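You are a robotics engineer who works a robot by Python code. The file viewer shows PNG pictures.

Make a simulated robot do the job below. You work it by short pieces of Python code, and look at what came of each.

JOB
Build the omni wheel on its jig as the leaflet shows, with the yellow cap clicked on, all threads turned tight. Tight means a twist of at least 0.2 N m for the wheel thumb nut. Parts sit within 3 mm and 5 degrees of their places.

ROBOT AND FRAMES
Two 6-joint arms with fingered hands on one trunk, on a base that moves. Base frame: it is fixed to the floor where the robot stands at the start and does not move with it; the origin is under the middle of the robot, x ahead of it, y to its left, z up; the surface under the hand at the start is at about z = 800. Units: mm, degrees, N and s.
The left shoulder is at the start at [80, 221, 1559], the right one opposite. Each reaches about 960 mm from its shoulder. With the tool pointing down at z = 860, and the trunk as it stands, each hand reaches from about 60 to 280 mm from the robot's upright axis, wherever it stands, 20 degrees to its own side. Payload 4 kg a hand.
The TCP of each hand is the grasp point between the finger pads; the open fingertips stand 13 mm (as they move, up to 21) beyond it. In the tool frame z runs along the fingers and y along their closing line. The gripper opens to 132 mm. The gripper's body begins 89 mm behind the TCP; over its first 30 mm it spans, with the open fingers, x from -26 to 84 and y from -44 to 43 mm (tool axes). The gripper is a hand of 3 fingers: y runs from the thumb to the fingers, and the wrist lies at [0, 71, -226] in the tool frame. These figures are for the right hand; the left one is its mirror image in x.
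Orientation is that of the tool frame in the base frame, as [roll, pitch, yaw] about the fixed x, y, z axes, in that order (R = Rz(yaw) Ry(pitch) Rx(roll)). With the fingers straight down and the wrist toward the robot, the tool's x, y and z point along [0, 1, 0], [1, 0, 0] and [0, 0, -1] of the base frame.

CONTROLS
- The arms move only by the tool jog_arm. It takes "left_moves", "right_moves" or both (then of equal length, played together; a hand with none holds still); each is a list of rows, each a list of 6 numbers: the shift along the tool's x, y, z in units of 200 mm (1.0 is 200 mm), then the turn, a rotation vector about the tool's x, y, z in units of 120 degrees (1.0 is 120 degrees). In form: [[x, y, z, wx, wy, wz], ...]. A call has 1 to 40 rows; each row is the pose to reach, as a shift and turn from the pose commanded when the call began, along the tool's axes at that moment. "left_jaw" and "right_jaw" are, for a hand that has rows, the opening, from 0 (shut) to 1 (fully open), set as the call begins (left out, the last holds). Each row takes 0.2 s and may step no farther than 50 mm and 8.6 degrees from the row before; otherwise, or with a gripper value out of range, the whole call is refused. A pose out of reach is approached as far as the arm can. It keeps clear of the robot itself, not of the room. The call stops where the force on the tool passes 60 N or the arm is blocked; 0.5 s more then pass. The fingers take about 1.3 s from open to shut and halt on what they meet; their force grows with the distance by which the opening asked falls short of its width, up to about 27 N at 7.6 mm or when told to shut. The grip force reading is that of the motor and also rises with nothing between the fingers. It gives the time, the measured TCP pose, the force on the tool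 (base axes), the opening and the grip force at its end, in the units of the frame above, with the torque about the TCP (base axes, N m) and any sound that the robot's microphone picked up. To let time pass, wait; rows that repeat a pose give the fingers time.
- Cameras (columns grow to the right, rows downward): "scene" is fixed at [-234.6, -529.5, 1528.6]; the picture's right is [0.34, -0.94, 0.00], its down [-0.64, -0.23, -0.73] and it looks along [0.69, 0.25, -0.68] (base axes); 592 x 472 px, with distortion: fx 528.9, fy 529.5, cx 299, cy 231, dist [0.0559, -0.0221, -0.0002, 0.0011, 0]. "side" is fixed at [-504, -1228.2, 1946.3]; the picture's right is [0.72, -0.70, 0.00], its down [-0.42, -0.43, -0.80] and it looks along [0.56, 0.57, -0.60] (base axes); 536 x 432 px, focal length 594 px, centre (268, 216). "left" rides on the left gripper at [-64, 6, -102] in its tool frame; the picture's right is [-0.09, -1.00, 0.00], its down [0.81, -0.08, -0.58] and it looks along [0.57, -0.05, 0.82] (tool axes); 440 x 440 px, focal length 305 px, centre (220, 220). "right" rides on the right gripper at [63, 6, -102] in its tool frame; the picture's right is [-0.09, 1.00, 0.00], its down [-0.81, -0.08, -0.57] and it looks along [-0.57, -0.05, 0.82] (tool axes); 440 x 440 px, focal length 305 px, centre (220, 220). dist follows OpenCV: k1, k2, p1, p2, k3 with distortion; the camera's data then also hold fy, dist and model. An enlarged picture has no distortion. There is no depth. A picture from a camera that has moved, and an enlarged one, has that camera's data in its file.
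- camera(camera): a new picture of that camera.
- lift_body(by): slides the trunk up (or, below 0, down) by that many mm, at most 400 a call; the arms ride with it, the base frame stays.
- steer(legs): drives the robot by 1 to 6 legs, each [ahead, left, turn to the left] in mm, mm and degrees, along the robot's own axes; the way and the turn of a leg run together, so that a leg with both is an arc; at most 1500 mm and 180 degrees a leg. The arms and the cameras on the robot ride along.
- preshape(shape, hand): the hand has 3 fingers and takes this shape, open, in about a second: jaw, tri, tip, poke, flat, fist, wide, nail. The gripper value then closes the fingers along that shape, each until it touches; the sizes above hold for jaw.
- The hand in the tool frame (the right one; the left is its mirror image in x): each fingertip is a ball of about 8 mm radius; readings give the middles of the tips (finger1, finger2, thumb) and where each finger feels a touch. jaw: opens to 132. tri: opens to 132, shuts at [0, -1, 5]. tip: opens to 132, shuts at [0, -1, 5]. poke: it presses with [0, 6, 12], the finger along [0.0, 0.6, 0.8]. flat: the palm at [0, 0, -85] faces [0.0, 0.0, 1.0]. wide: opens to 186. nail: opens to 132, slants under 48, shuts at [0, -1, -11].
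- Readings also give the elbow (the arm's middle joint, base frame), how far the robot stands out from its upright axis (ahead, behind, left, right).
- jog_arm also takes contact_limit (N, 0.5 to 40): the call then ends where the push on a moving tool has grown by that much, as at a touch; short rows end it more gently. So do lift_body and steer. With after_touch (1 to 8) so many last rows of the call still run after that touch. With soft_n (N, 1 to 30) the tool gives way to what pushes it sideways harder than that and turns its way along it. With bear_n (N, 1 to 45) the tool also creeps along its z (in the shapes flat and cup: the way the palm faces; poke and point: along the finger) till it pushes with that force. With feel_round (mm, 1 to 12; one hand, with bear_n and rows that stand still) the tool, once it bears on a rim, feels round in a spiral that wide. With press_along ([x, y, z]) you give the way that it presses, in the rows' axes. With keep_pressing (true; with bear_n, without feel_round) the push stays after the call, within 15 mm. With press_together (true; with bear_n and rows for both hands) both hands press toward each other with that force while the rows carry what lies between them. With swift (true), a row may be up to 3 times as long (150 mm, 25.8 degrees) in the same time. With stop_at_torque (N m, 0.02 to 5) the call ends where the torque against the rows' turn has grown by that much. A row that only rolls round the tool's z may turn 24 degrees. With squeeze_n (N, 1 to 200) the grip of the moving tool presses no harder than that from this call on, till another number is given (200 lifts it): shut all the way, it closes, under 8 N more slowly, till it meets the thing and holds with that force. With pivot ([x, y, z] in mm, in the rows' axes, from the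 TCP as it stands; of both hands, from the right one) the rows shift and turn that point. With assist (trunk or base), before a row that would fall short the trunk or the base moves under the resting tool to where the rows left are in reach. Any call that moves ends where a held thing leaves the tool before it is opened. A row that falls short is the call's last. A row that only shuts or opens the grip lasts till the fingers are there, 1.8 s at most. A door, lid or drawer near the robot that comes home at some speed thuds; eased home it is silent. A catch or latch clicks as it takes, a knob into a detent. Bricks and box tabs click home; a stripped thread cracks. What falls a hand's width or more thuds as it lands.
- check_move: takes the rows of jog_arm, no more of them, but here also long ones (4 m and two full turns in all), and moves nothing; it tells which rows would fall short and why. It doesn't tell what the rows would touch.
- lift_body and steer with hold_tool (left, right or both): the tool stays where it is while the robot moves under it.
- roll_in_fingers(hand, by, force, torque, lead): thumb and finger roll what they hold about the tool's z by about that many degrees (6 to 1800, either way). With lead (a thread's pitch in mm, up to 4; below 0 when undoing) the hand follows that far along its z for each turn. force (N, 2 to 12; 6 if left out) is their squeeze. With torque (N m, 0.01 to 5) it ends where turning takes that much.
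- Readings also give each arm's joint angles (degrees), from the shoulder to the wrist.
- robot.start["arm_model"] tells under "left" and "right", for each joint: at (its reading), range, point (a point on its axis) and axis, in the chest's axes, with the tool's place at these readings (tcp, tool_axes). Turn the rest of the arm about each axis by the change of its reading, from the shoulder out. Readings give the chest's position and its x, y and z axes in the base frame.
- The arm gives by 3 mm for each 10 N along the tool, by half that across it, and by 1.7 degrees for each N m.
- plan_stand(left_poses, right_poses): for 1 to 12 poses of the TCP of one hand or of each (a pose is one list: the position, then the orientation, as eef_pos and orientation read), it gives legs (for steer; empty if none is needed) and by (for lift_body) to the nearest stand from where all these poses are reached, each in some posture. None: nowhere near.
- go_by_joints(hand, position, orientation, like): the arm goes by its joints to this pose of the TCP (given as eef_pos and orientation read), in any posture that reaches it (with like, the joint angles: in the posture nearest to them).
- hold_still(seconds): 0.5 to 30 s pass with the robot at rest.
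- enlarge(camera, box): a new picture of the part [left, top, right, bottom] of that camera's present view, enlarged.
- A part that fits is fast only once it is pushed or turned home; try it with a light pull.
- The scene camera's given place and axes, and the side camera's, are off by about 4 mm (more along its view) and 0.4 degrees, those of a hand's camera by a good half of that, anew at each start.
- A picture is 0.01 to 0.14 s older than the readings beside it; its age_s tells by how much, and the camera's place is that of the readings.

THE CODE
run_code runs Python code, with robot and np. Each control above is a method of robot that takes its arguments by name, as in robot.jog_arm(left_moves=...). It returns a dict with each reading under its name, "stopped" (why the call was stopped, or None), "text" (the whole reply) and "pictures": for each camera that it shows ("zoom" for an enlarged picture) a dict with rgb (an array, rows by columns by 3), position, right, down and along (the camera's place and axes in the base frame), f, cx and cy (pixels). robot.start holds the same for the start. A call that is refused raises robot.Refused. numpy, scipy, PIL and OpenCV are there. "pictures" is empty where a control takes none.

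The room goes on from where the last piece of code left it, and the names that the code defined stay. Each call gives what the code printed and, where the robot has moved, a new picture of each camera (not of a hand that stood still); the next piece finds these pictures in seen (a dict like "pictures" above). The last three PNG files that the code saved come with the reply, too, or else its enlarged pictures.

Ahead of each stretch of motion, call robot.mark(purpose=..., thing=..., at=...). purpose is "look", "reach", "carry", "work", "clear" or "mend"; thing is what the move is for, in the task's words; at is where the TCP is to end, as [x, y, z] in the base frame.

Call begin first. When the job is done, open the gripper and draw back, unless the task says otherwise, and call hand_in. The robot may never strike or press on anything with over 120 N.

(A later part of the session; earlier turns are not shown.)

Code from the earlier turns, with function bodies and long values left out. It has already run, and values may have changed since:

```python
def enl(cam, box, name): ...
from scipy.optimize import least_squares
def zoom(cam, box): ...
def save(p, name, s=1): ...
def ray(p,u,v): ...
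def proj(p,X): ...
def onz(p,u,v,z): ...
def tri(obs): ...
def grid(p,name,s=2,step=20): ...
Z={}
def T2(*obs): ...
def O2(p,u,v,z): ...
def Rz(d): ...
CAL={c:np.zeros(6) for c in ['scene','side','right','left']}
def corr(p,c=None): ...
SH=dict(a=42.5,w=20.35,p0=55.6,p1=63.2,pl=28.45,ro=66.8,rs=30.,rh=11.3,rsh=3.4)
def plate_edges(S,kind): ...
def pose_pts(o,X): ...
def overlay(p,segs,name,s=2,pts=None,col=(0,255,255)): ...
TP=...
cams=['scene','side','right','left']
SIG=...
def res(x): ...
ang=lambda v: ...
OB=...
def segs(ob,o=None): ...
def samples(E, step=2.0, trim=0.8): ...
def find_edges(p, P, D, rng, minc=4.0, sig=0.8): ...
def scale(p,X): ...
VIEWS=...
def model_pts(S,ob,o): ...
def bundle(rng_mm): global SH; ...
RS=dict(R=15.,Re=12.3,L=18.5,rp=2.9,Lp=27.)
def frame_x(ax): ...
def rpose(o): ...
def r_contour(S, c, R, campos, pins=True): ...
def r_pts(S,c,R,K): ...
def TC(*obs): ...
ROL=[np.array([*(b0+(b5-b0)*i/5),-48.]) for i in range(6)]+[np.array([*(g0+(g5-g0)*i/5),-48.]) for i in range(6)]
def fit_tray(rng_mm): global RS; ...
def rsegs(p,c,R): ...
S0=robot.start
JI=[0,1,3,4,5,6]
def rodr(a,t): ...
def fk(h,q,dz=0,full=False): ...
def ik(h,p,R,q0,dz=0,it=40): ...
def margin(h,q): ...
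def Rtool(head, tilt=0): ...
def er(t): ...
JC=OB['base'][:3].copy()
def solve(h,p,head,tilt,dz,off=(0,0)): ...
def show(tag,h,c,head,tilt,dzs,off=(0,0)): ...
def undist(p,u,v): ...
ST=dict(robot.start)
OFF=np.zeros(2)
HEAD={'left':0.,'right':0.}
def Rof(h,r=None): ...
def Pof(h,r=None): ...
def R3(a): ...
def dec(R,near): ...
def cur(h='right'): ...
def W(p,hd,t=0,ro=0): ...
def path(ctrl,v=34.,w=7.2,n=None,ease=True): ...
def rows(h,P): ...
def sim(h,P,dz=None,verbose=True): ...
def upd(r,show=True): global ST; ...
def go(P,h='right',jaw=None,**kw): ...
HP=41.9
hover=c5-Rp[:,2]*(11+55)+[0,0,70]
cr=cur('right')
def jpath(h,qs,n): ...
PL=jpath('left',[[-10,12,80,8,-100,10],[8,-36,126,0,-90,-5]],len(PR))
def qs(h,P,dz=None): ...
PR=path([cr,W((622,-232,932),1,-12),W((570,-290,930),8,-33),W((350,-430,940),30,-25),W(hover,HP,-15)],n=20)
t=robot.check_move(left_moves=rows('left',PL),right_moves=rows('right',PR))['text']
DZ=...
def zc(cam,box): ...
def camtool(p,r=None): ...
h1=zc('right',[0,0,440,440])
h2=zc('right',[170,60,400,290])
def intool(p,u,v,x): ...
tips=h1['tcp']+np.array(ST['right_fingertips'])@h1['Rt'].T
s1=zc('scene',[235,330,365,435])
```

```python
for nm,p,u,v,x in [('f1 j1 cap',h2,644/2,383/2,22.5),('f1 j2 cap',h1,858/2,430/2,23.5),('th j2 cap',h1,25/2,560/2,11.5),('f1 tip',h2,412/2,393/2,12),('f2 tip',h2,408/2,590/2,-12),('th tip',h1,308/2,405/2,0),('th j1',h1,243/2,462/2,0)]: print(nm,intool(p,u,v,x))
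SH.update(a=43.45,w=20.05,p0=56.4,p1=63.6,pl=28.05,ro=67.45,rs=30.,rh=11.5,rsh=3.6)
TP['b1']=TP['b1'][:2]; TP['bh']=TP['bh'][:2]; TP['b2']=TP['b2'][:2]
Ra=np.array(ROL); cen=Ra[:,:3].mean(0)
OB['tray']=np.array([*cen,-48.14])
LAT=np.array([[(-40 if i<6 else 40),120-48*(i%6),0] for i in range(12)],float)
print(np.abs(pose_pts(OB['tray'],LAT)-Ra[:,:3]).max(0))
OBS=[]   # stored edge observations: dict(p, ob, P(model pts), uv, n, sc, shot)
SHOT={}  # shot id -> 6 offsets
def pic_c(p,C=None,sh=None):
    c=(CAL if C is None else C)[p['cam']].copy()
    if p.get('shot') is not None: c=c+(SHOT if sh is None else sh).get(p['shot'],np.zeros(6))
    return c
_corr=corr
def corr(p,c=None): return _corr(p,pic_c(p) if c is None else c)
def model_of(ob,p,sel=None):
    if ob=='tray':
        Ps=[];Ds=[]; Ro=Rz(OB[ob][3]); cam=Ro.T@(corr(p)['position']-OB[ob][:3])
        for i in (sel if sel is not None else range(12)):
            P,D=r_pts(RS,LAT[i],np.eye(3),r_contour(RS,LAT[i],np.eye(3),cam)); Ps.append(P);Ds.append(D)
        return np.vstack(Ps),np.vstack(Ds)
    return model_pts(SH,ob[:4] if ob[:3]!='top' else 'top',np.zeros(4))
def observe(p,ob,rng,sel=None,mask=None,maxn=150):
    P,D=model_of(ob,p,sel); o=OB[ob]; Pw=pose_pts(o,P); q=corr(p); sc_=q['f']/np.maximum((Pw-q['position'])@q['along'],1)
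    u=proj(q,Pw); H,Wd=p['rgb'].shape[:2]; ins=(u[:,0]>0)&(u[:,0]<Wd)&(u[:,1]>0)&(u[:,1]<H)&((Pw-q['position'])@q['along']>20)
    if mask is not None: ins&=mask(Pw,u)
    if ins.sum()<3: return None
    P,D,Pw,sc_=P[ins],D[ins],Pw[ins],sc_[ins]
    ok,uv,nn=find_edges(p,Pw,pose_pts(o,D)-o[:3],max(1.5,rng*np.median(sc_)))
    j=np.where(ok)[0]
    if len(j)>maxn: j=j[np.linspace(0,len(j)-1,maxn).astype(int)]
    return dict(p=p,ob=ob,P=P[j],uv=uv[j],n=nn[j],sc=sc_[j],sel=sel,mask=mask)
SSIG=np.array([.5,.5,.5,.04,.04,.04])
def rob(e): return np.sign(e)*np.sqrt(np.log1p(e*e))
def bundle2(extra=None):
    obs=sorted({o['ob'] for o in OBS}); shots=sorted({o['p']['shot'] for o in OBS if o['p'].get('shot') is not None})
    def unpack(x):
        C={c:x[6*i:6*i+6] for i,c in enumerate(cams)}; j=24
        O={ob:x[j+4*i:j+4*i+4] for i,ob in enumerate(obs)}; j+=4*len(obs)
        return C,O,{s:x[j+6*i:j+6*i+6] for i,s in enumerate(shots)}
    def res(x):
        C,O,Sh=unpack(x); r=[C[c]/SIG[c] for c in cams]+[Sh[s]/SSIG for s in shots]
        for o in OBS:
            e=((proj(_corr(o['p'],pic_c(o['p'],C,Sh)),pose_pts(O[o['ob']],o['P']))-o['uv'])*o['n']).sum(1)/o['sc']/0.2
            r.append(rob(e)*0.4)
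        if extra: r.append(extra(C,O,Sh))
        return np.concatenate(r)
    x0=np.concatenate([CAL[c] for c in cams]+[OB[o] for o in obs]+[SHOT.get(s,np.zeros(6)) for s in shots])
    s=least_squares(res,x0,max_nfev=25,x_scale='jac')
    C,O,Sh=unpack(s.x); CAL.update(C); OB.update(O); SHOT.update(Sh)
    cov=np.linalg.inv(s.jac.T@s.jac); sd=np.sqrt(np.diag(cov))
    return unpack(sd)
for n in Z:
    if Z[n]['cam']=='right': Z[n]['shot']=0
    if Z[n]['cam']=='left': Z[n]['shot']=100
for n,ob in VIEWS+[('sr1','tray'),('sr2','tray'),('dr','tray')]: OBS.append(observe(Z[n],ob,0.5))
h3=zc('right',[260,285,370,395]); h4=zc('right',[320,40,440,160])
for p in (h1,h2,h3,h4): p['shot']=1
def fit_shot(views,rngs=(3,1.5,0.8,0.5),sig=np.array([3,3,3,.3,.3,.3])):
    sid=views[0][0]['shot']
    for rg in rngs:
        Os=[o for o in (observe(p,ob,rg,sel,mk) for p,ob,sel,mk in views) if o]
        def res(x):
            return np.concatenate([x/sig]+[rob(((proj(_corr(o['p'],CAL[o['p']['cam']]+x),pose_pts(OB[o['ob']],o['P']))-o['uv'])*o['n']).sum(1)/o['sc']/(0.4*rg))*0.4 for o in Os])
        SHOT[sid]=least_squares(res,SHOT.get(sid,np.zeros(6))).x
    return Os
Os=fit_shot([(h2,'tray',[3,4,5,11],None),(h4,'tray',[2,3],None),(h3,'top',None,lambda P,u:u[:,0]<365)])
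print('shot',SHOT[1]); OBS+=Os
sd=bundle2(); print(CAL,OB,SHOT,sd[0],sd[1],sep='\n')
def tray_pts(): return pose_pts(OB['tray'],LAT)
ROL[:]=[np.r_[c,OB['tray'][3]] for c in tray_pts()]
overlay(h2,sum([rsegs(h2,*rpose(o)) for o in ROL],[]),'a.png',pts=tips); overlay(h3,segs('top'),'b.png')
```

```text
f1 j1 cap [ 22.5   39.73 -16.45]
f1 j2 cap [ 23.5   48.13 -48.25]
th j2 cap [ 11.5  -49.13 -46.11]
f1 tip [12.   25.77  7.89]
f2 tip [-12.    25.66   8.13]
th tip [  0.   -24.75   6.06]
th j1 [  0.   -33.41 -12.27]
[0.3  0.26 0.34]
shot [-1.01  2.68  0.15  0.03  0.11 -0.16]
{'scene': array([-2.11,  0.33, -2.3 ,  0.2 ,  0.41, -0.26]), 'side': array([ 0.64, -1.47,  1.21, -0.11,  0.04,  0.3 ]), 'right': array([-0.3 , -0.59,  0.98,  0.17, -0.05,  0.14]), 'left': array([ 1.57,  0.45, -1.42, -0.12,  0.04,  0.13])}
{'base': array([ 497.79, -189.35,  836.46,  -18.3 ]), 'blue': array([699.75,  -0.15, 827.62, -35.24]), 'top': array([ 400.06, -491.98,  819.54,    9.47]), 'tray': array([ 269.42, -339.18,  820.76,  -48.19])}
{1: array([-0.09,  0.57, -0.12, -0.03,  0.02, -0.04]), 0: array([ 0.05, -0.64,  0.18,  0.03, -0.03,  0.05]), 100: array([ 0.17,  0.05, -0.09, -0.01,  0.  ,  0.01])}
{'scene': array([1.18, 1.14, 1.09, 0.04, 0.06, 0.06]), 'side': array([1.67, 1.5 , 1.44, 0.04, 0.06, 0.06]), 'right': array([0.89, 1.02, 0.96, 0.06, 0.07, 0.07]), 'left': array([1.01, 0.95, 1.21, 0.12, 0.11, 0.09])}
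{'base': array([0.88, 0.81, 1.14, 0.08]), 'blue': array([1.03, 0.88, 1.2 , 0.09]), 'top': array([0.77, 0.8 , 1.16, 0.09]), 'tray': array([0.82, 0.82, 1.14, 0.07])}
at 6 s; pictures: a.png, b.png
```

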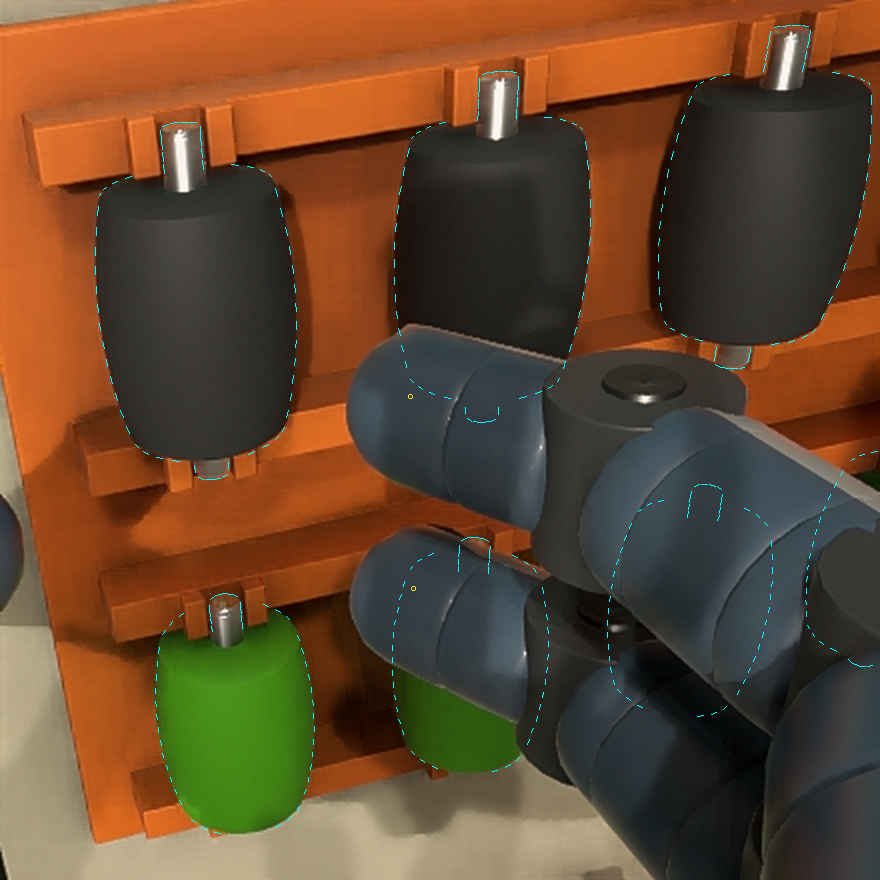

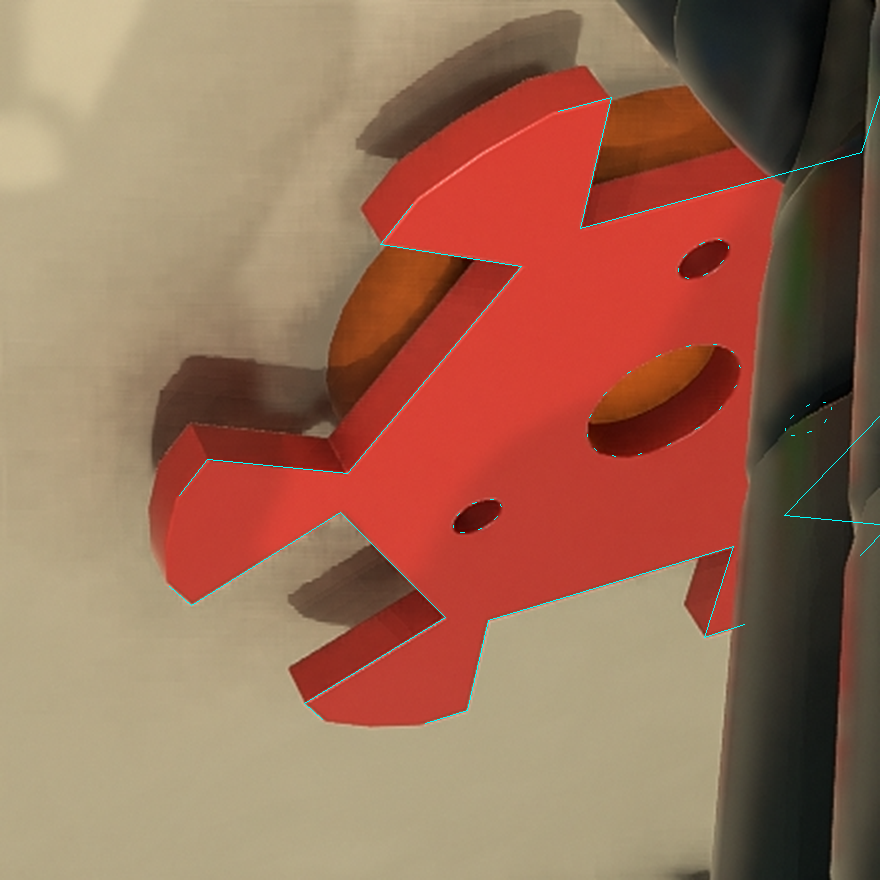

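```python
def hand_spheres(w):
    k=(w-35)/2; out=[]
    for x in (12,-12):
        out.append([(x,25+k,5.2,8.3),(x,40.5+.75*k,-14,10),(x,49+.4*k,-46,11.5),(x,25,-85,12)])
    out.append([(0,-27+(-k),3.7,9),(0,-35-.8*k,-13,9.5),(0,-50-.4*k,-45,12),(0,-22,-88,12)])
    S=[]
    for ch in out:
        ch=np.array(ch,float)
        for a,b in zip(ch[:-1],ch[1:]): S+= [a+(b-a)*t for t in np.linspace(0,1,8)]
    S+=[(0,0,-115,35),(70,6,-108,20)]
    return np.array(S)
def d_roller(X,c,yaw):
    L=(X-c)@Rz(yaw); x=np.abs(L[:,0]); r=np.hypot(L[:,1],L[:,2]); rr=15-2.5*np.minimum(x/18.5,1)**2
    return np.where(x<18.5,r-rr,np.hypot(x-18.5,np.maximum(r-rr,0)))
def d_cyl(X,c,r,ztop):
    d=np.hypot(X[:,0]-c[0],X[:,1]-c[1])-r; h=X[:,2]-ztop
    return np.where((d>0)&(h>0),np.hypot(d,h),np.maximum(d,h))
def clear(pose,w,rollers=(),layer=0):
    S=hand_spheres(w); X=S[:,:3]@R3(pose[3:]).T+pose[:3]; r=S[:,3]; o=OB['base']; out={}
    out['table']=(X[:,2]-r-(805 if np.linalg.norm(pose[:2]-OB['tray'][:2])<160 else 801)).min()
    if len(rollers): out['rol']=min((d_roller(X,ROL[i][:3],ROL[i][3])-r).min() for i in rollers)
    if np.linalg.norm(pose[:2]-o[:2])<150:
        out['stud']=min((d_cyl(X,o[:3]+30*er(o[3]+30+120*k),3,882)-r).min() for k in range(3))
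        out['hub']=(d_cyl(X,o,11,878)-r).min()
        out['plate']=(d_cyl(X,o,47,o[2]+27.5*layer)-r).min()
        if layer: out['arms']=(d_cyl(X,o,73.2,o[2]+5)-r).min()
    else:
        L=(X-OB['tray'][:3])@Rz(OB['tray'][3]); dx=np.abs(np.abs(np.abs(L[:,0])-40)-23.5)-3.5; h=L[:,2]-1
        out['rail']=(np.where((dx>0)&(h>0),np.hypot(dx,h),np.maximum(dx,h))-r).min()
    return {k:round(float(v),1) for k,v in out.items()}
def at(c,hd,t,g): return W(c-Rtool(hd,t)@np.array(g,float),hd,t)
HP=OB['tray'][3]+90
for gz in (6,8,10):
    g=(0,-.7,gz); print('grip z',gz)
    for t in (-10,-15,-20): print('  pick',t,clear(at(ROL[5][:3],HP,t,g),35,[4,11]))
    th=OB['base'][3]; c=OB['base'][:3]+[0,0,-3.5]
    for t in (-30,-35,-40): print('  F',t,clear(at(c+60*er(th+180),th,t,g),34,[6]),'F222',clear(at(c+60*er(th+240),th+60,t,g),34,[6])['rol'])
    for t in (20,25,30): print('  T',t,clear(at(c+60*er(th+240),th+240,t,g),34,[6]))
    for t in (-25,-30): print('  green F',t,clear(at(c+60*er(th+270)+[0,0,27.5],th+90,t,g),34,[6],1))
for th,hd,t in [(102,102,25),(162,162,25),(222,-138,25),(282,-78,25),(162,-18,-35),(282,102,-35),(-18,162,-35),(42,-138,-35),(102,-78,-35)]:
    show('bl %d %d'%(th,t),'right',JC+60*er(th)+[0,0,-3.5],hd,t,(-70,))
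```

```text
grip z 6
  pick -10 {'table': 4.5, 'rol': -0.2, 'rail': 0.8}
  pick -15 {'table': 2.2, 'rol': 1.9, 'rail': 2.0}
  pick -20 {'table': -0.1, 'rol': 3.7, 'rail': 3.4}
  F -30 {'table': 12.0, 'rol': 100.8, 'stud': -3.8, 'hub': 15.7, 'plate': 1.5} F222 11.7
  F -35 {'table': 10.0, 'rol': 100.7, 'stud': -0.6, 'hub': 18.9, 'plate': 3.3} F222 6.0
  F -40 {'table': 8.1, 'rol': 100.6, 'stud': 2.9, 'hub': 22.3, 'plate': 5.0} F222 0.9
  T 20 {'table': 15.8, 'rol': 21.9, 'stud': 2.5, 'hub': 11.3, 'plate': -1.5}
  T 25 {'table': 13.7, 'rol': 17.7, 'stud': 5.0, 'hub': 15.7, 'plate': 0.5}
  T 30 {'table': 11.8, 'rol': 12.9, 'stud': 7.7, 'hub': 18.8, 'plate': 2.4}
  green F -25 {'table': 41.6, 'rol': 62.1, 'stud': 0.9, 'hub': 16.9, 'plate': -0.4, 'arms': 6.1}
  green F -30 {'table': 39.5, 'rol': 59.6, 'stud': 2.0, 'hub': 19.5, 'plate': 1.5, 'arms': 4.1}
grip z 8
  pick -10 {'table': 6.4, 'rol': 1.1, 'rail': 1.8}
  pick -15 {'table': 4.1, 'rol': 3.3, 'rail': 3.3}
  pick -20 {'table': 1.8, 'rol': 5.1, 'rail': 4.8}
  F -30 {'table': 13.8, 'rol': 100.8, 'stud': -2.9, 'hub': 16.6, 'plate': 3.2} F222 12.6
  F -35 {'table': 11.7, 'rol': 100.7, 'stud': 0.5, 'hub': 20.0, 'plate': 4.9} F222 6.7
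  F -40 {'table': 9.7, 'rol': 100.7, 'stud': 4.2, 'hub': 23.5, 'plate': 6.5} F222 1.1
  T 20 {'table': 17.7, 'rol': 22.6, 'stud': 3.0, 'hub': 12.4, 'plate': 0.4}
  T 25 {'table': 15.5, 'rol': 18.3, 'stud': 5.7, 'hub': 16.7, 'plate': 2.3}
  T 30 {'table': 13.5, 'rol': 13.5, 'stud': 8.4, 'hub': 19.8, 'plate': 4.1}
  green F -25 {'table': 43.5, 'rol': 62.8, 'stud': 1.5, 'hub': 18.3, 'plate': 1.4, 'arms': 8.0}
  green F -30 {'table': 41.3, 'rol': 60.3, 'stud': 2.9, 'hub': 20.8, 'plate': 3.2, 'arms': 6.0}
grip z 10
  pick -10 {'table': 8.4, 'rol': 2.5, 'rail': 3.1}
  pick -15 {'table': 6.0, 'rol': 4.7, 'rail': 4.7}
  pick -20 {'table': 3.7, 'rol': 6.5, 'rail': 6.4}
  F -30 {'table': 15.5, 'rol': 100.9, 'stud': -1.9, 'hub': 17.6, 'plate': 5.0} F222 13.6
  F -35 {'table': 13.3, 'rol': 100.8, 'stud': 1.7, 'hub': 21.1, 'plate': 6.6} F222 7.4
  F -40 {'table': 11.2, 'rol': 100.7, 'stud': 5.4, 'hub': 24.8, 'plate': 8.1} F222 1.5
  T 20 {'table': 19.5, 'rol': 23.2, 'stud': 3.7, 'hub': 13.2, 'plate': 2.2}
  T 25 {'table': 17.4, 'rol': 18.9, 'stud': 6.3, 'hub': 17.7, 'plate': 4.1}
  T 30 {'table': 15.2, 'rol': 14.1, 'stud': 9.1, 'hub': 20.8, 'plate': 5.9}
  green F -25 {'table': 45.3, 'rol': 63.5, 'stud': 2.3, 'hub': 19.6, 'plate': 3.2, 'arms': 9.9}
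  green F -30 {'table': 43.0, 'rol': 61.0, 'stud': 3.7, 'hub': 22.1, 'plate': 5.0, 'arms': 7.9}
bl 102 25    |  -33   13   62  -59 -103  -67 e  0 m 11
bl 162 25    |  -25  -20   98  -66  -43  -99 e  0 m 45
bl 222 25    |   25  -13   93   67  -65   89 e  0 m 49
bl 282 25    |   21   24   46   53 -109   56 e  0 m  5
bl 162 -35   |  -14  -12  100    2  -92   32 e  0 m 22
bl 282 -35   |   13   13   72   -4  -83 -114 e  0 m 31
bl -18 -35   |    1   31   43   -1  -70 -162 e  0 m  9
bl 42 -35    |  -13   27   49    2  -73  150 e  0 m 21
bl 102 -35   |  -23    7   79    4  -86  100 e  0 m 28
at 6 s; pictures: none, as the robot has not moved
```

```python
CT=[camtool(S0['pictures']['right'],S0)[0],camtool(seen['right'])[0]]
def camnom(): return (np.sum(CT,0)+3*np.array([63,6,-102.]))/(len(CT)+3)
def best(p):
    Rc=np.stack([p['right'],p['down'],p['along']],1)
    return p['position']+Rc@SHOT.get(p.get('shot'),np.zeros(6))[:3]-p['Rt']@camnom()
def line(a,b,n): 
    a=np.array(a,float);b=np.array(b,float); return np.array([a+(b-a)*(i+1)/n for i in range(n)])
def mark(pu,th,p): robot.mark(purpose=pu,thing=th,at=[float(round(x,1)) for x in p[:3]])
G=np.array([0,-.5,8.])
bias=best(h1)-Pof('right'); print('bias',bias)
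tg=at(ROL[5][:3],HP,-15,G); print(tg); tg2=tg.copy(); tg2[:3]-=bias
mid=tg2.copy(); mid[:3]-=R3(tg[3:])[:,2]*30
mark('reach','first black roller',tg)
P=path([cur(),mid,tg2],v=12)
r=go(P,contact_limit=6)
print(r['text'])
p=r['pictures']['right']; print(camtool(p)[0])
h1=zc('right',[110,70,330,290]); h1['shot']=2
overlay(h1,sum([rsegs(h1,*rpose(o)) for o in ROL],[]),'a.png')
```

```text
bias [1.06 0.19 0.77]
[ 152.13 -390.42  828.61   41.81  -15.      0.  ]
t 9.1 stop None | pose [ 152.6  -389.9   826.8    41.87  -14.9     0.1 ] F [-1.0, -0.8, -0.2] T [0.0, -0.02, 0.0] w 35.0 g 0.1 tips [[11.6, 24.4, 5.3], [-11.3, 25.0, 5.1], [-0.2, -27.6, 3.5]]
time_s: 9.1
left_eef_pos: [325.6, 248.3, 906.7]
left_orientation: [140.0, 0.2, 93.0]
left_ft_force: [0.2, 0.1, 0.4]
left_wrist_torque: [0.01, 0.01, -0.01]
left_width: 132.2
left_grasp_force: 0.0
left_shape: jaw
left_fingertips: [[-12.5, 73.8, 4.4], [12.0, 73.4, 5.5], [-0.3, -75.4, 4.1]]
left_joint angles: [8.5, -35.3, 0.0, 125.7, 0.2, -90.5, -5.4]
left_elbow: [-107.0, 193.1, 1163.2]
right_eef_pos: [152.6, -389.9, 826.8]
right_orientation: [165.1, -0.1, 131.9]
right_ft_force: [-1.0, -0.8, -0.2]
right_wrist_torque: [0.0, -0.02, 0.0]
right_width: 35.0
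right_grasp_force: 0.1
right_shape: jaw
right_fingertips: [[11.6, 24.4, 5.3], [-11.3, 25.0, 5.1], [-0.2, -27.6, 3.5]]
right_joint angles: [63.7, -29.6, 0.0, 112.6, -24.8, -77.1, -101.3]
right_elbow: [14.0, -82.4, 1145.6]
right joints allow a turn about the tool's z of: [60.0, -50.0]
trunk travel left (down, up): [-741.0, 99.0]
robot x, y, heading: [-0.2, -0.3, -0.0]
stands out: [397.0, 290.0, 302.0, 458.0]
chest position: [-0.4, -1.0, 1488.2]
chest axes: [[1.0, 0.0, -0.0001], [0.0, 1.0, 0.0], [0.0001, 0.0, 1.0]]
Traceback (most recent call last):
  File "code28", line 18, in <module>
    p=r['pictures']['right']; print(camtool(p)[0])
      ~~~~~~~~~~~~~^^^^^^^^^
KeyError: 'right'
at 9 s; pictures: scene, right, side
```

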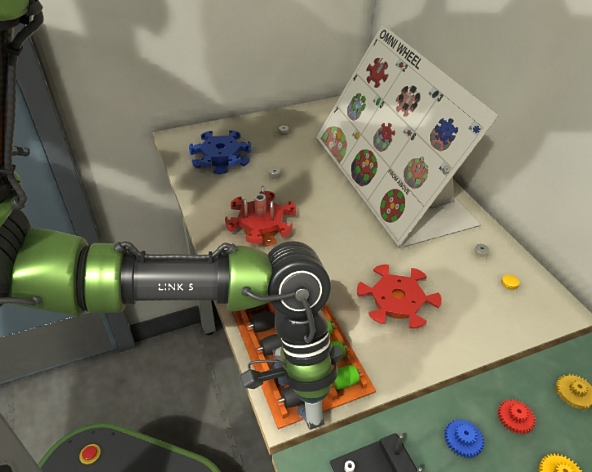

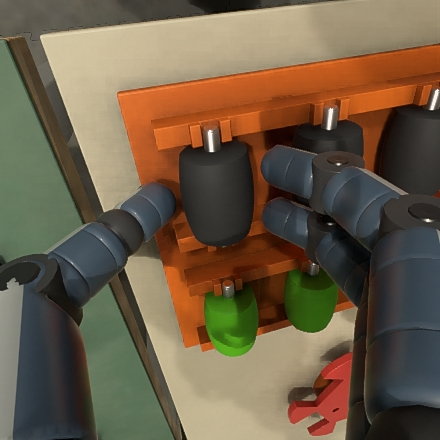

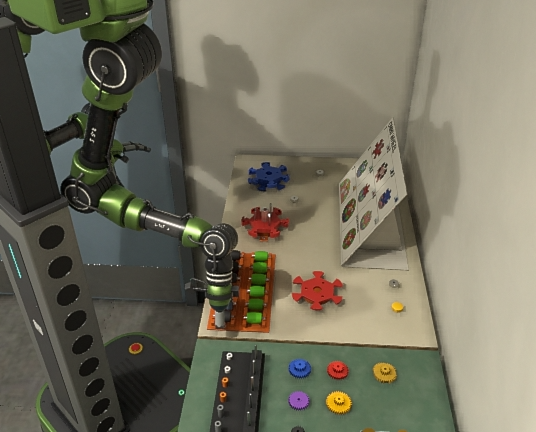

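```python
h1=zc('right',[150,90,390,330]); h1['shot']=2
CT.append(camtool(h1)[0]); print(CT[-1])
Os=fit_shot([(h1,'tray',[5,11,10,4],None)]); print(SHOT[2]); OBS+=Os
b=best(h1); print('best',b,'roller in tool',Rof('right').T@(ROL[5][:3]-b))
tips=b+np.array(ST['right_fingertips'])@h1['Rt'].T
overlay(h1,sum([rsegs(h1,*rpose(o)) for o in ROL],[]),'a.png',pts=tips)
```

```text
[  62.25    6.82 -104.24]
[-0.67 -0.28  0.58 -0.03  0.09 -0.03]
best [ 152.4  -390.73  827.59] roller in tool [ 0.4  -0.22  7.01]
at 9 s; pictures: a.png
```

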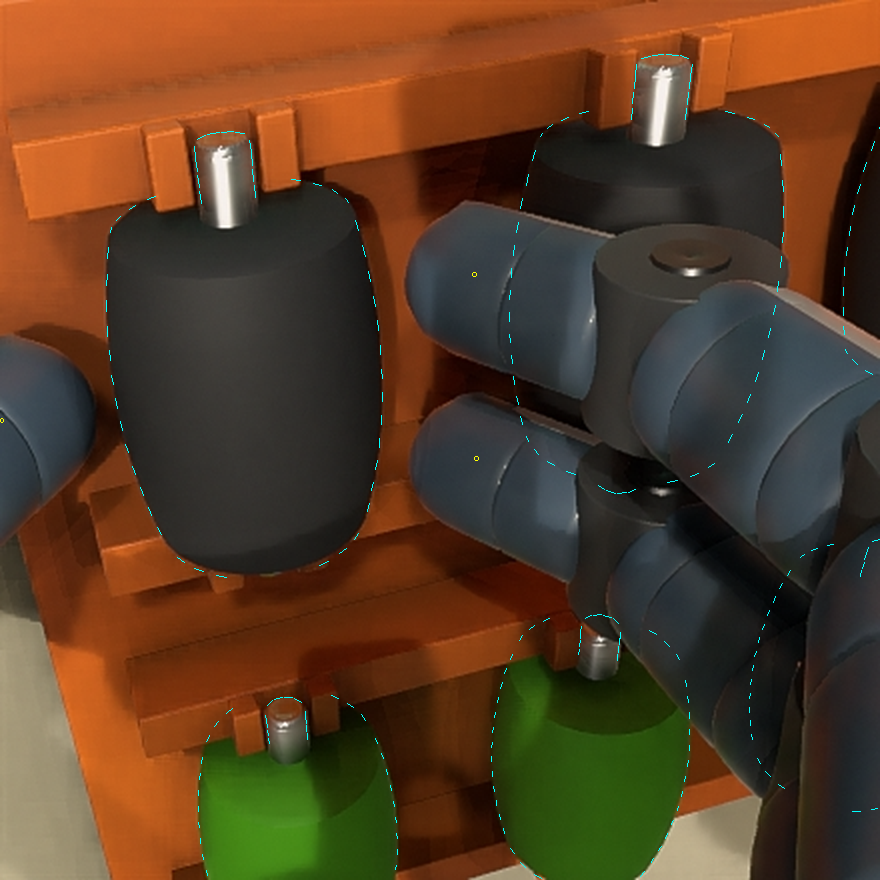

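```python
INTRAY=list(range(12)); PLACED=[]
def held_spheres(g): return np.array([(g[0]+x,g[1],g[2],r) for x,r in [(-25,3),(25,3),(-8,13.5),(0,15),(8,13.5)]])
def path_clear(P,w,g=None,skip=None,layer=0):
    S=hand_spheres(w)
    if g is not None: S=np.vstack([S,held_spheres(g)])
    o=OB['base']; out=[]
    for d in P:
        X=S[:,:3]@R3(d[3:]).T+d[:3]; r=S[:,3]
        m=[(d_roller(X,ROL[i][:3],ROL[i][3])-r).min() for i in INTRAY if i!=skip]+[(d_roller(X,c,y)-r).min() for c,y in PLACED]
        m+=[(d_cyl(X,o[:3]+30*er(o[3]+30+120*k),3,882)-r).min() for k in range(3)]+[(d_cyl(X,o,11,878)-r).min(),(d_cyl(X,o,73,o[2]+27.5*layer)-r).min(),(X[:,2]-r-805).min()]
        out.append(min(m))
    return np.round(out).astype(int)
def chk(P,h='right'):
    t=robot.check_move(**{h+'_moves':rows(h,P)})['text']
    if not t.startswith('every row'): print(t); return False
    return True
def seat(th,layer=0): return OB['base'][:3]+60*er(th)+[0,0,-3.5+27.5*layer]
def carry_path(th,hd,t,g,layer=0,up=13):
    c=cur(); tg=at(seat(th,layer)+[0,0,up],hd,t,g)
    a=c.copy(); a[2]+=35; zt=max(885,tg[2]+35)
    b=c+(tg-c)*0.2; b[2]=zt
    d=c+(tg-c)*0.8; d[2]=zt+5; d[3:]=tg[3:]; d[:2]+=15*er(th)[:2]
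    e=tg.copy(); e[2]+=28
    return path([c,a,b,d,e,tg]),tg
TH=OB['base'][3]+300
P,tg=carry_path(TH,TH-180,-40,G); print(path_clear(P,29,G,5)); sim('right',P); print(chk(P))
```

```text
[ 8 15 15 27 31 31 29 31 33 34 44 30 15  2 -6]
right rows 15 min margin 21 err 0.0 maxstep 7 q end [  15.   14.   71.    0.  -86. -117.]
right hand would fall short: row 2, 3, 4, 5, 6, 7, 8, 9, 10, 11, 12, 13, 14, 15 (row 2: the arm would meet the robot's body; short by 11.0 mm and 1.0 degrees; another posture of the arm reaches the last pose; with assist the robot looks for a place from which the rows are in reach)
right fingertips at the last pose, as now bent (base frame): [[494.0, -235.0, 867.0], [518.0, -230.0, 867.0], [515.0, -272.0, 835.0]]
False
at 9 s; pictures: scene, side
```

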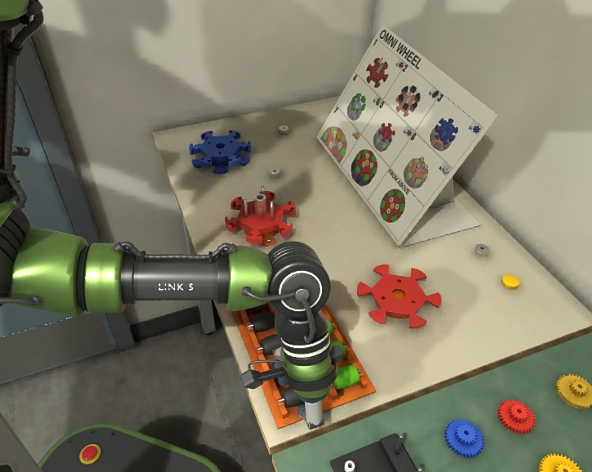

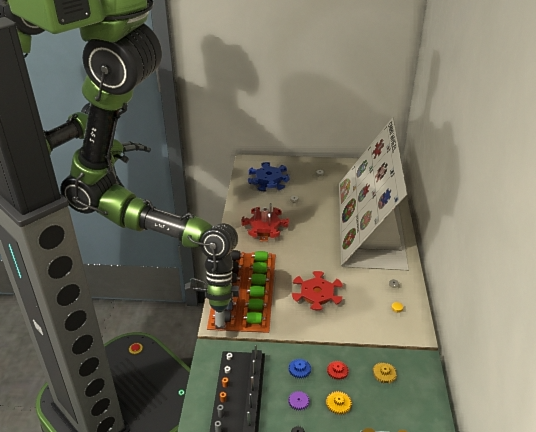

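```python
import re
def jrows(Q,h='right'):
    q0=np.array(ST[h+'_joint angles'])[JI]; p0,R0=fk(h,q0,DZ); d=Pof(h)-p0; out=[]; hd=HEAD[h]
    for q in Q:
        p,R=fk(h,q,DZ); a=dec(R,hd); hd=a[0]; out.append(np.r_[p+d,a])
    return np.array(out)
qn=np.array(ST['right_joint angles'])[JI]; LIM={}
for q1 in (-25,-10,0,10,20,30,40,50,60,70):
    a=qn.copy(); a[1]=-8; b=a.copy(); b[0]=q1
    Q=list(line(qn,a,3))+list(line(a,b,9)); sw=np.arange(-9.5,-50,-1.5)
    for q2 in sw: c=b.copy(); c[1]=q2; Q.append(c)
    t=robot.check_move(right_moves=rows('right',jrows(Q)))['text']
    m=re.search(r'\(row (\d+): ([^;]*)',t)
    if m: k=int(m.group(1))-1; LIM[q1]=Q[k][1]; print(q1,'fails at q2',Q[k][1],m.group(2),fk('right',Q[k],DZ,True)[3][2])
    else: LIM[q1]=-50; print(q1,'free')
```

```text
-25 free
-10 free
0 free
10 fails at q2 -41.0 the arm would meet the robot's body [-134.51 -182.94 1182.  ]
20 fails at q2 -23.0 the arm would meet the robot's body [ -25.31 -182.52 1129.88]
30 fails at q2 -24.5 the arm would meet the robot's body [ -25.22 -160.19 1132.93]
40 fails at q2 -24.5 the arm would meet the robot's body [ -13.12 -142.92 1132.93]
50 fails at q2 -23.0 the arm would meet the robot's body [   7.83 -135.19 1129.88]
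60 fails at q2 -29.0 the arm would meet the robot's body [   5.25  -91.98 1143.52]
70 free
at 9 s; pictures: scene, side
```

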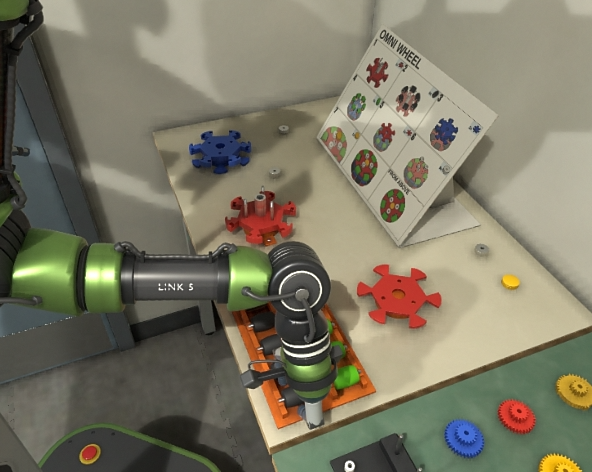

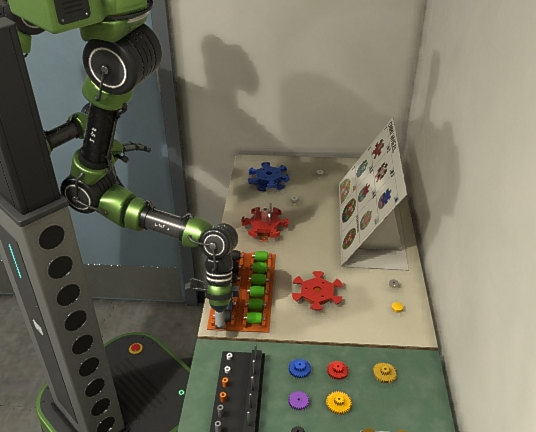

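```python
def elbow_ok(P):
    Q=qs('right',P); lim=np.interp(Q[:,0],[0,10,18,50,60,68],[-50,-38,-21,-21,-27,-45]); return (Q[:,1]-lim).min()
TH=OB['base'][3]; c=cur(); tg=at(seat(TH)+[0,0,13],TH+180,-40,G)
P=path([c,c+[-3,-8,30,0,0,0],W((190,-450,890),55,-15),W((400,-400,895),115,-30),W((tg[0]+5,tg[1]-25,895),TH+180,-40),tg+[0,0,28,0,0,0],tg])
print(path_clear(P,29,G,5),elbow_ok(P)); sim('right',P)
if chk(P):
    mark('reach','first black roller',cur())
    r=upd(robot.jog_arm(right_moves=[[0]*6],right_jaw=0,squeeze_n=8)); print(r['text'])
    if 24<ST['right_width']<32:
        mark('carry','first black roller',tg); INTRAY.remove(5)
        r=go(P)
```

```text
[ 8 23 20 26 29 31 38 40 45 51 56 60 65 65 61 45 35 30 16  2 -6] 4.3039609016680735
right rows 21 min margin 8 err 0.0 maxstep 10 q end [   2.   36.   37.    0.  -73. -163.]
t 10.4 stop None | pose [ 152.4  -389.8   826.5    41.87  -14.9     0.1 ] F [-0.2, -0.3, 0.5] T [-0.03, 0.01, 0.02] w 26.1 g 8.2 tips [[11.9, 20.4, 4.4], [-12.5, 19.9, 4.9], [-0.2, -20.4, 2.8]]
    ['right_touch: [[10.1, 13.7, 5.9], [-10.3, 14.5, 6.6], [-0.1, -13.7, 3.4]]']
time_s: 10.4
left_eef_pos: [325.5, 248.3, 906.7]
left_orientation: [140.0, 0.2, 93.0]
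left_ft_force: [0.3, 0.1, -0.3]
left_mean force: [0.01, 0.14, 0.01]
left_wrist_torque: [0.01, 0.02, -0.03]
left_width: 132.2
left_grasp_force: 0.0
left_shape: jaw
left_fingertips: [[-12.5, 73.8, 4.4], [12.0, 73.4, 5.5], [-0.3, -75.4, 4.1]]
left_joint angles: [8.5, -35.3, 0.0, 125.7, 0.2, -90.5, -5.4]
left_elbow: [-107.0, 193.1, 1163.2]
right_eef_pos: [152.4, -389.8, 826.5]
right_orientation: [165.1, -0.1, 131.9]
right_ft_force: [-0.2, -0.3, 0.5]
right_mean force: [0.01, 0.01, 0.23]
right_wrist_torque: [-0.03, 0.01, 0.02]
right_width: 26.1
right_grasp_force: 8.2
right_shape: jaw
right_fingertips: [[11.9, 20.4, 4.4], [-12.5, 19.9, 4.9], [-0.2, -20.4, 2.8]]
right_touch: [[10.1, 13.7, 5.9], [-10.3, 14.5, 6.6], [-0.1, -13.7, 3.4]]
right_joint angles: [63.7, -29.6, 0.0, 112.5, -24.8, -77.1, -101.3]
right_elbow: [14.0, -82.4, 1145.6]
right joints allow a turn about the tool's z of: [60.0, -50.0]
trunk travel left (down, up): [-741.0, 99.0]
robot x, y, heading: [-0.2, -0.3, -0.0]
stands out: [397.0, 290.0, 302.0, 458.0]
chest position: [-0.4, -1.1, 1488.2]
chest axes: [[1.0, 0.0, -0.0001], [0.0, 1.0, 0.0], [0.0001, 0.0, 1.0]]
t 16.2 stop None | pose [ 560.1 -211.7  856.5  161.3  -39.7   -0. ] F [-0.2, 0.3, -0.2] T [0.0, -0.02, 0.02] w 25.9 g 8.1 tips [[11.9, 20.4, 4.4], [-12.3, 19.0, 4.4], [-0.2, -20.4, 2.8]]
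    ['right_touch: [[10.3, 13.9, 6.3], [-9.1, 12.2, 5.8], [-0.6, -14.7, 3.9]]']
at 16 s; pictures: scene, right, side
```

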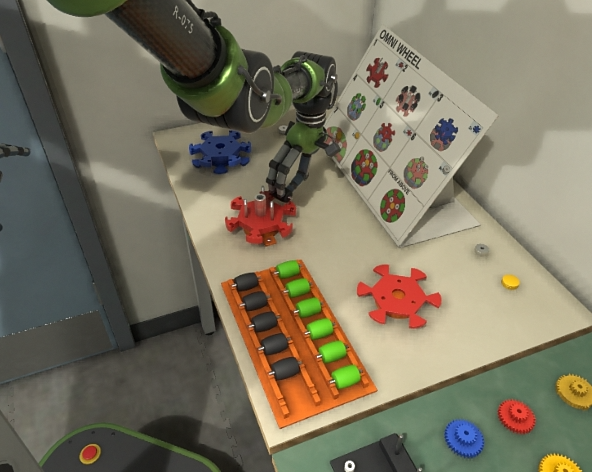

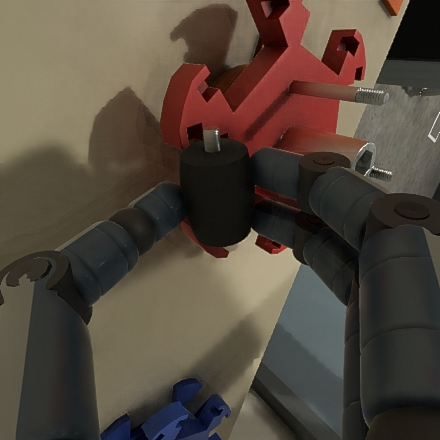

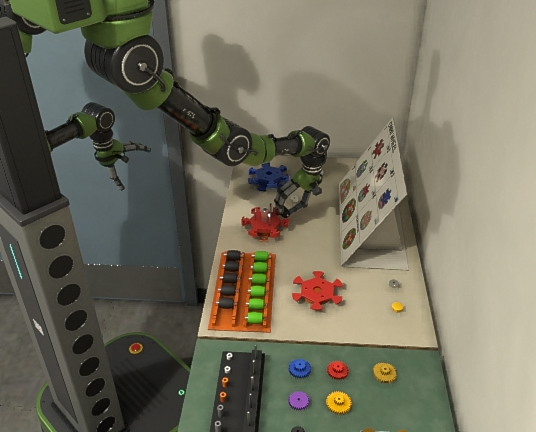

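```python
NS=[2]
def hshot(boxes):
    NS[0]+=1; ps=[zc('right',b) for b in boxes]
    for p in ps: p['shot']=NS[0]
    CT.append(camtool(ps[0])[0]); return ps
def vis_mask(p,g=None,w=29,extra=()):
    # hide model points behind the hand, the held roller, hub and studs
    S=hand_spheres(w); 
    if g is not None: S=np.vstack([S,[(g[0]+x,g[1],g[2],r) for x,r in [(-25,3.5),(25,3.5),(21,3.5),(-12,14.5),(-6,15),(0,15.5),(6,15),(12,14.5)]]])
    if p['cam']=='right': S=S[S[:,0]<60]; S=S[S[:,2]>-100]
    X=S[:,:3]@Rof('right').T+Pof('right'); r=S[:,3]+1.2; o=OB['base']
    ex=[np.r_[o[:2],z,11.5] for z in np.arange(o[2]+8,876,5)]+[np.r_[(o[:3]+30*er(o[3]+30+120*k))[:2],z,3.5] for k in range(3) for z in np.arange(o[2]+3,882,2.5)]
    ex+=[np.r_[c+x*er(y),rr] for c,y in PLACED for x,rr in [(-24,3.5),(24,3.5),(-10,14),(0,15.5),(10,14)]]+list(extra)
    ex=np.array(ex); X=np.vstack([X,ex[:,:3]]); r=np.r_[r,ex[:,3]]
    def m(Pw,u):
        C=corr(p)['position']; D=Pw-C; L=np.linalg.norm(D,axis=1); D=D/L[:,None]; V=X-C; t=D@V.T
        d2=(V**2).sum(1)[None]-t**2
        return ~((d2<r[None]**2)&(t<L[:,None]+1)&(t>0)).any(1)
    return m
def fit_roller(ps,o0,rngs=(2.5,1.5,0.8,0.5),sig=(3,3,3,3,3),masks=None):
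    o=np.array(o0,float)
    for rg in rngs:
        M=[]
        for j,p in enumerate(ps):
            q=corr(p); c,R=rpose(o); K=r_contour(RS,c,R,q['position']); P,D=r_pts(RS,c,R,K); sc_=scale(p,c)
            ok,uv,nn=find_edges(p,P,D,max(1.5,rg*sc_),minc=2.5)
            if masks: ok&=masks[j](P,None)
            M.append((q,K[ok],uv[ok],nn[ok],sc_))
        def res(x): return np.concatenate([(x-o0)/np.array(sig)]+[0.5*rob(((proj(q,r_pts(RS,*rpose(x),K)[0])-uv)*nn).sum(1)/sc_/(0.35*rg)) for q,K,uv,nn,sc_ in M])
        s=least_squares(res,o); o=s.x
    return o,np.sqrt(np.diag(np.linalg.inv(s.jac.T@s.jac))),[len(m[1]) for m in M]
def box_at(cam,X,half):
    p=S0['pictures'][cam]; u=proj(corr(p|{'cam':cam}),X)[0]; return [int(u[0]-half*1.24),int(u[1]-half),int(u[0]+half*1.24),int(u[1]+half)]
ha,hb=hshot([[150,0,390,240],[150,110,300,260]])
Os=fit_shot([(ha,'base',None,vis_mask(ha,G)),(hb,'base',None,vis_mask(hb,G))]); print('shot',SHOT[NS[0]],CT[-1])
b=best(ha); Rt=Rof('right'); c0=b+Rt@[0.4,-.2,7]; o0=np.r_[c0,ang(Rt[:,0]),0]
sa=zc('scene',box_at('scene',c0,40)); da=zc('side',box_at('side',c0,36))
o,sd,n=fit_roller([hb],o0); print('hand only',o,sd,n,'in tool',Rt.T@(o[:3]-b))
print('target',seat(TH),TH+270-360)
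overlay(ha,list(segs('base'))+rsegs(ha,*rpose(o)),'a.png'); overlay(hb,list(segs('base'))+rsegs(hb,*rpose(o)),'b.png'); overlay(sa,list(segs('base'))+rsegs(sa,*rpose(o)),'c.png')
```

```text
shot [ 1.18 -0.05 -0.05 -0.04  0.01 -0.07] [  64.1     4.47 -102.48]
hand only [ 555.78 -211.85  849.94 -108.25   -0.41] [0.25 0.36 0.48 0.88 1.2 ] [44] in tool [ 0.36 -0.41  7.49]
target [ 554.76 -208.19  832.96] -108.2994531131043
at 16 s; pictures: a.png, b.png, c.png
```

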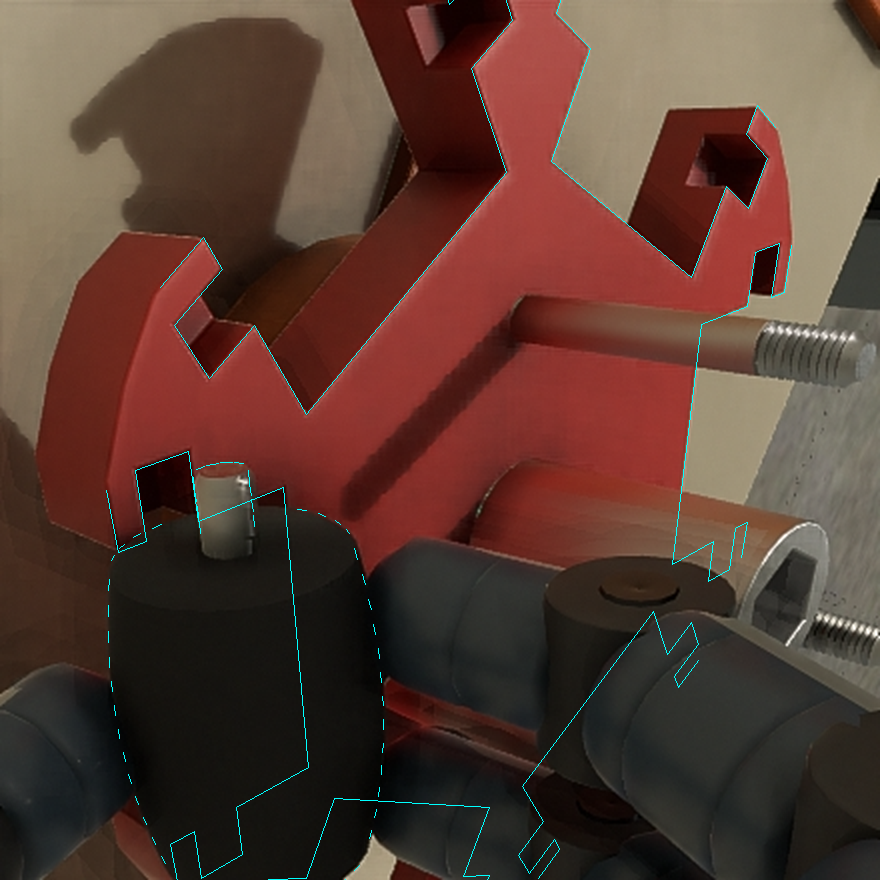

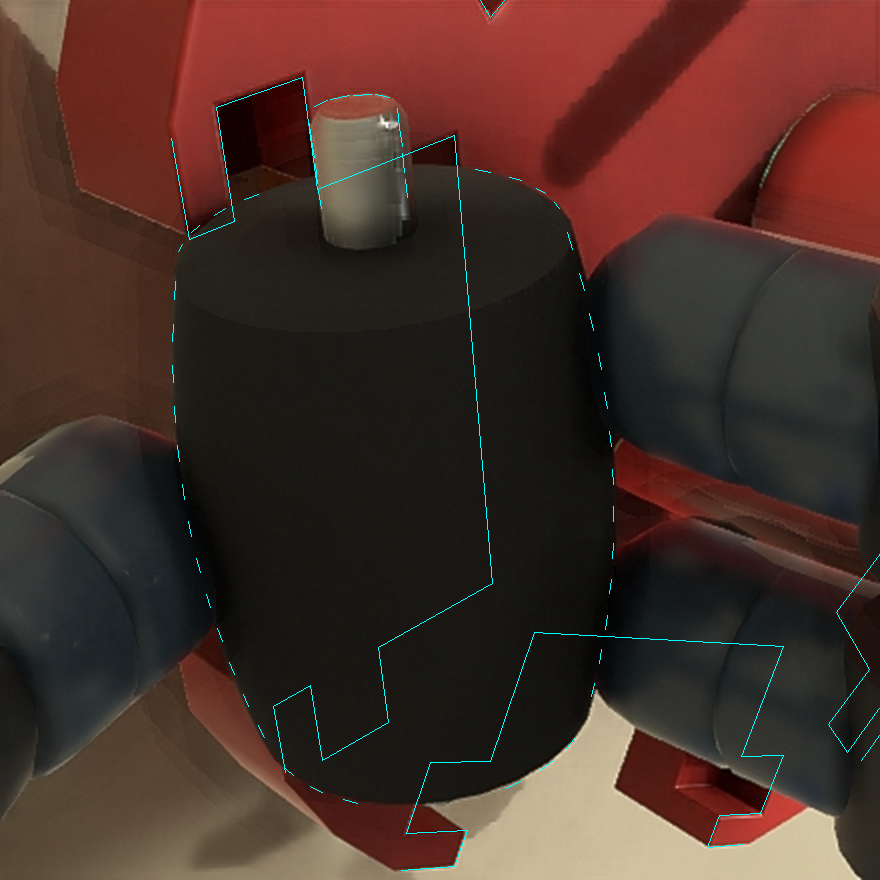

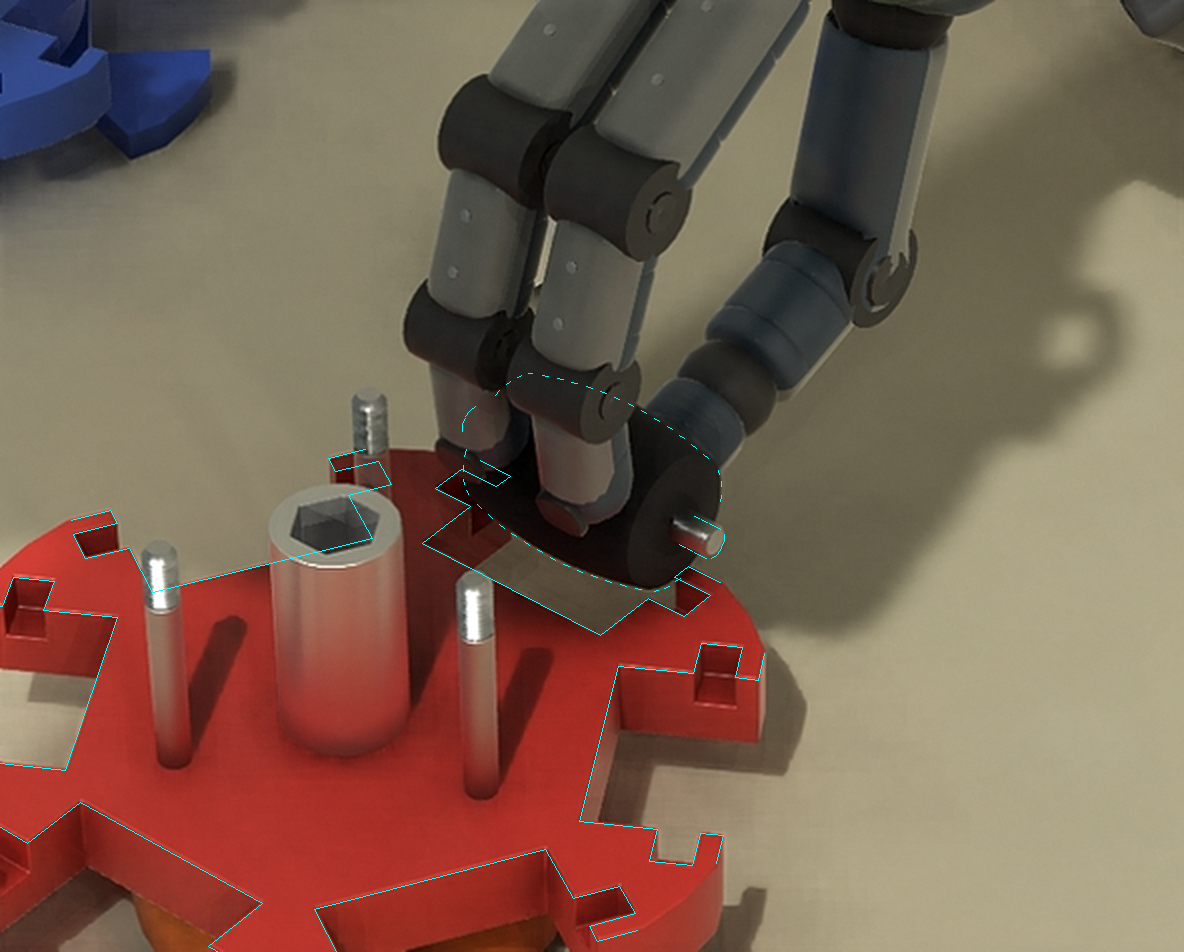

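```python
RS['rp']=2.95; RS['R']=14.9
OBS+=Os; sd=bundle2(); print(CAL['right'],OB['base'],OB['tray'],sd[0]['right'],sd[1]['base'])
ROL[:]=[np.r_[c,OB['tray'][3]] for c in tray_pts()]
o,sdv,n=fit_roller([hb,sa],o); print(o,sdv,n)
def notch_err(o,th,layer=0):
    d=o[:3]-seat(th,layer); dy=(o[3]-(th+90)+90)%180-90
    return np.array([d@er(th),d@er(th+90),d[2],dy,o[4]])
TH=OB['base'][3]; print('radial,axial,up,yaw,pitch',notch_err(o,TH))
def shift(d,dyaw=0): 
    c=cur(); c[:3]+=d; c[3]+=dyaw; return c
d=seat(TH)-o[:3]
P=np.array([shift([d[0]*.7,d[1]*.7,0]),shift([d[0],d[1],-1]),shift([d[0],d[1],d[2]+12]),shift([d[0],d[1],d[2]+8.5])])
mark('carry','first black roller',shift(d))
r=go(P,contact_limit=4)
def measure(th,o_guess,layer=0,ob='base',show=True,fixed=()):
    global ha,hb,Os,oR
    ha,hb=hshot([[150,0,390,240],[150,110,300,260]])
    Os=fit_shot([(ha,ob,None,vis_mask(ha,G)),(hb,ob,None,vis_mask(hb,G))])
    b=best(ha); Rt=Rof('right'); o0=np.r_[b+Rt@o_guess,ang(Rt[:,0]),np.degrees(np.arcsin(Rt[2,0]))]
    oR,sd,n=fit_roller([hb],o0,rngs=(2,1.2,.7,.5),sig=(2,2,2,1.5,1.5))
    print('shot',SHOT[NS[0]],[len(x['P']) for x in Os],'in tool',Rt.T@(oR[:3]-b),n,'| err r,a,z,yaw,pitch',notch_err(oR,th,layer))
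    if show: overlay(ha,list(segs(ob))+rsegs(ha,*rpose(oR)),'a.png'); overlay(hb,list(segs(ob))+rsegs(hb,*rpose(oR)),'b.png')
    return oR
GI=np.array([.4,-.4,7.4])
o=measure(TH,GI)
sa=zc('scene',box_at('scene',o[:3],40)); overlay(sa,rsegs(sa,*rpose(o)),'c.png')
```

```text
[ 0.04 -0.62  1.25  0.16 -0.05  0.15] [ 498.29 -189.36  836.27  -18.33] [ 269.84 -339.08  820.63  -48.22] [0.54 0.68 0.82 0.05 0.06 0.06] [0.44 0.32 1.03 0.07]
[ 556.49 -211.95  850.04 -108.65    0.17] [0.08 0.1  0.09 0.28 0.35] [46, 43]
radial,axial,up,yaw,pitch [ 2.35 -3.15 17.27 -0.32  0.17]
t 17.5 stop None | pose [ 558.7 -207.3  846.   161.3  -39.8    0. ] F [0.3, -0.7, -0.5] T [-0.01, -0.02, -0.01] w 25.9 g 8.1 tips [[11.9, 20.4, 4.4], [-12.3, 19.0, 4.4], [-0.2, -20.4, 2.8]]
    ['right_touch: [[10.0, 14.0, 5.9], [-10.0, 13.4, 6.3], [0.1, -15.4, 3.7]]']
shot [-0.06  0.48 -0.34 -0.09 -0.05 -0.04] [111, 16] in tool [ 0.62 -0.15  7.29] [45] | err r,a,z,yaw,pitch [-0.33 -0.03  7.48 -0.09  0.26]
at 18 s; pictures: scene, right, side, a.png, b.png, c.png
```

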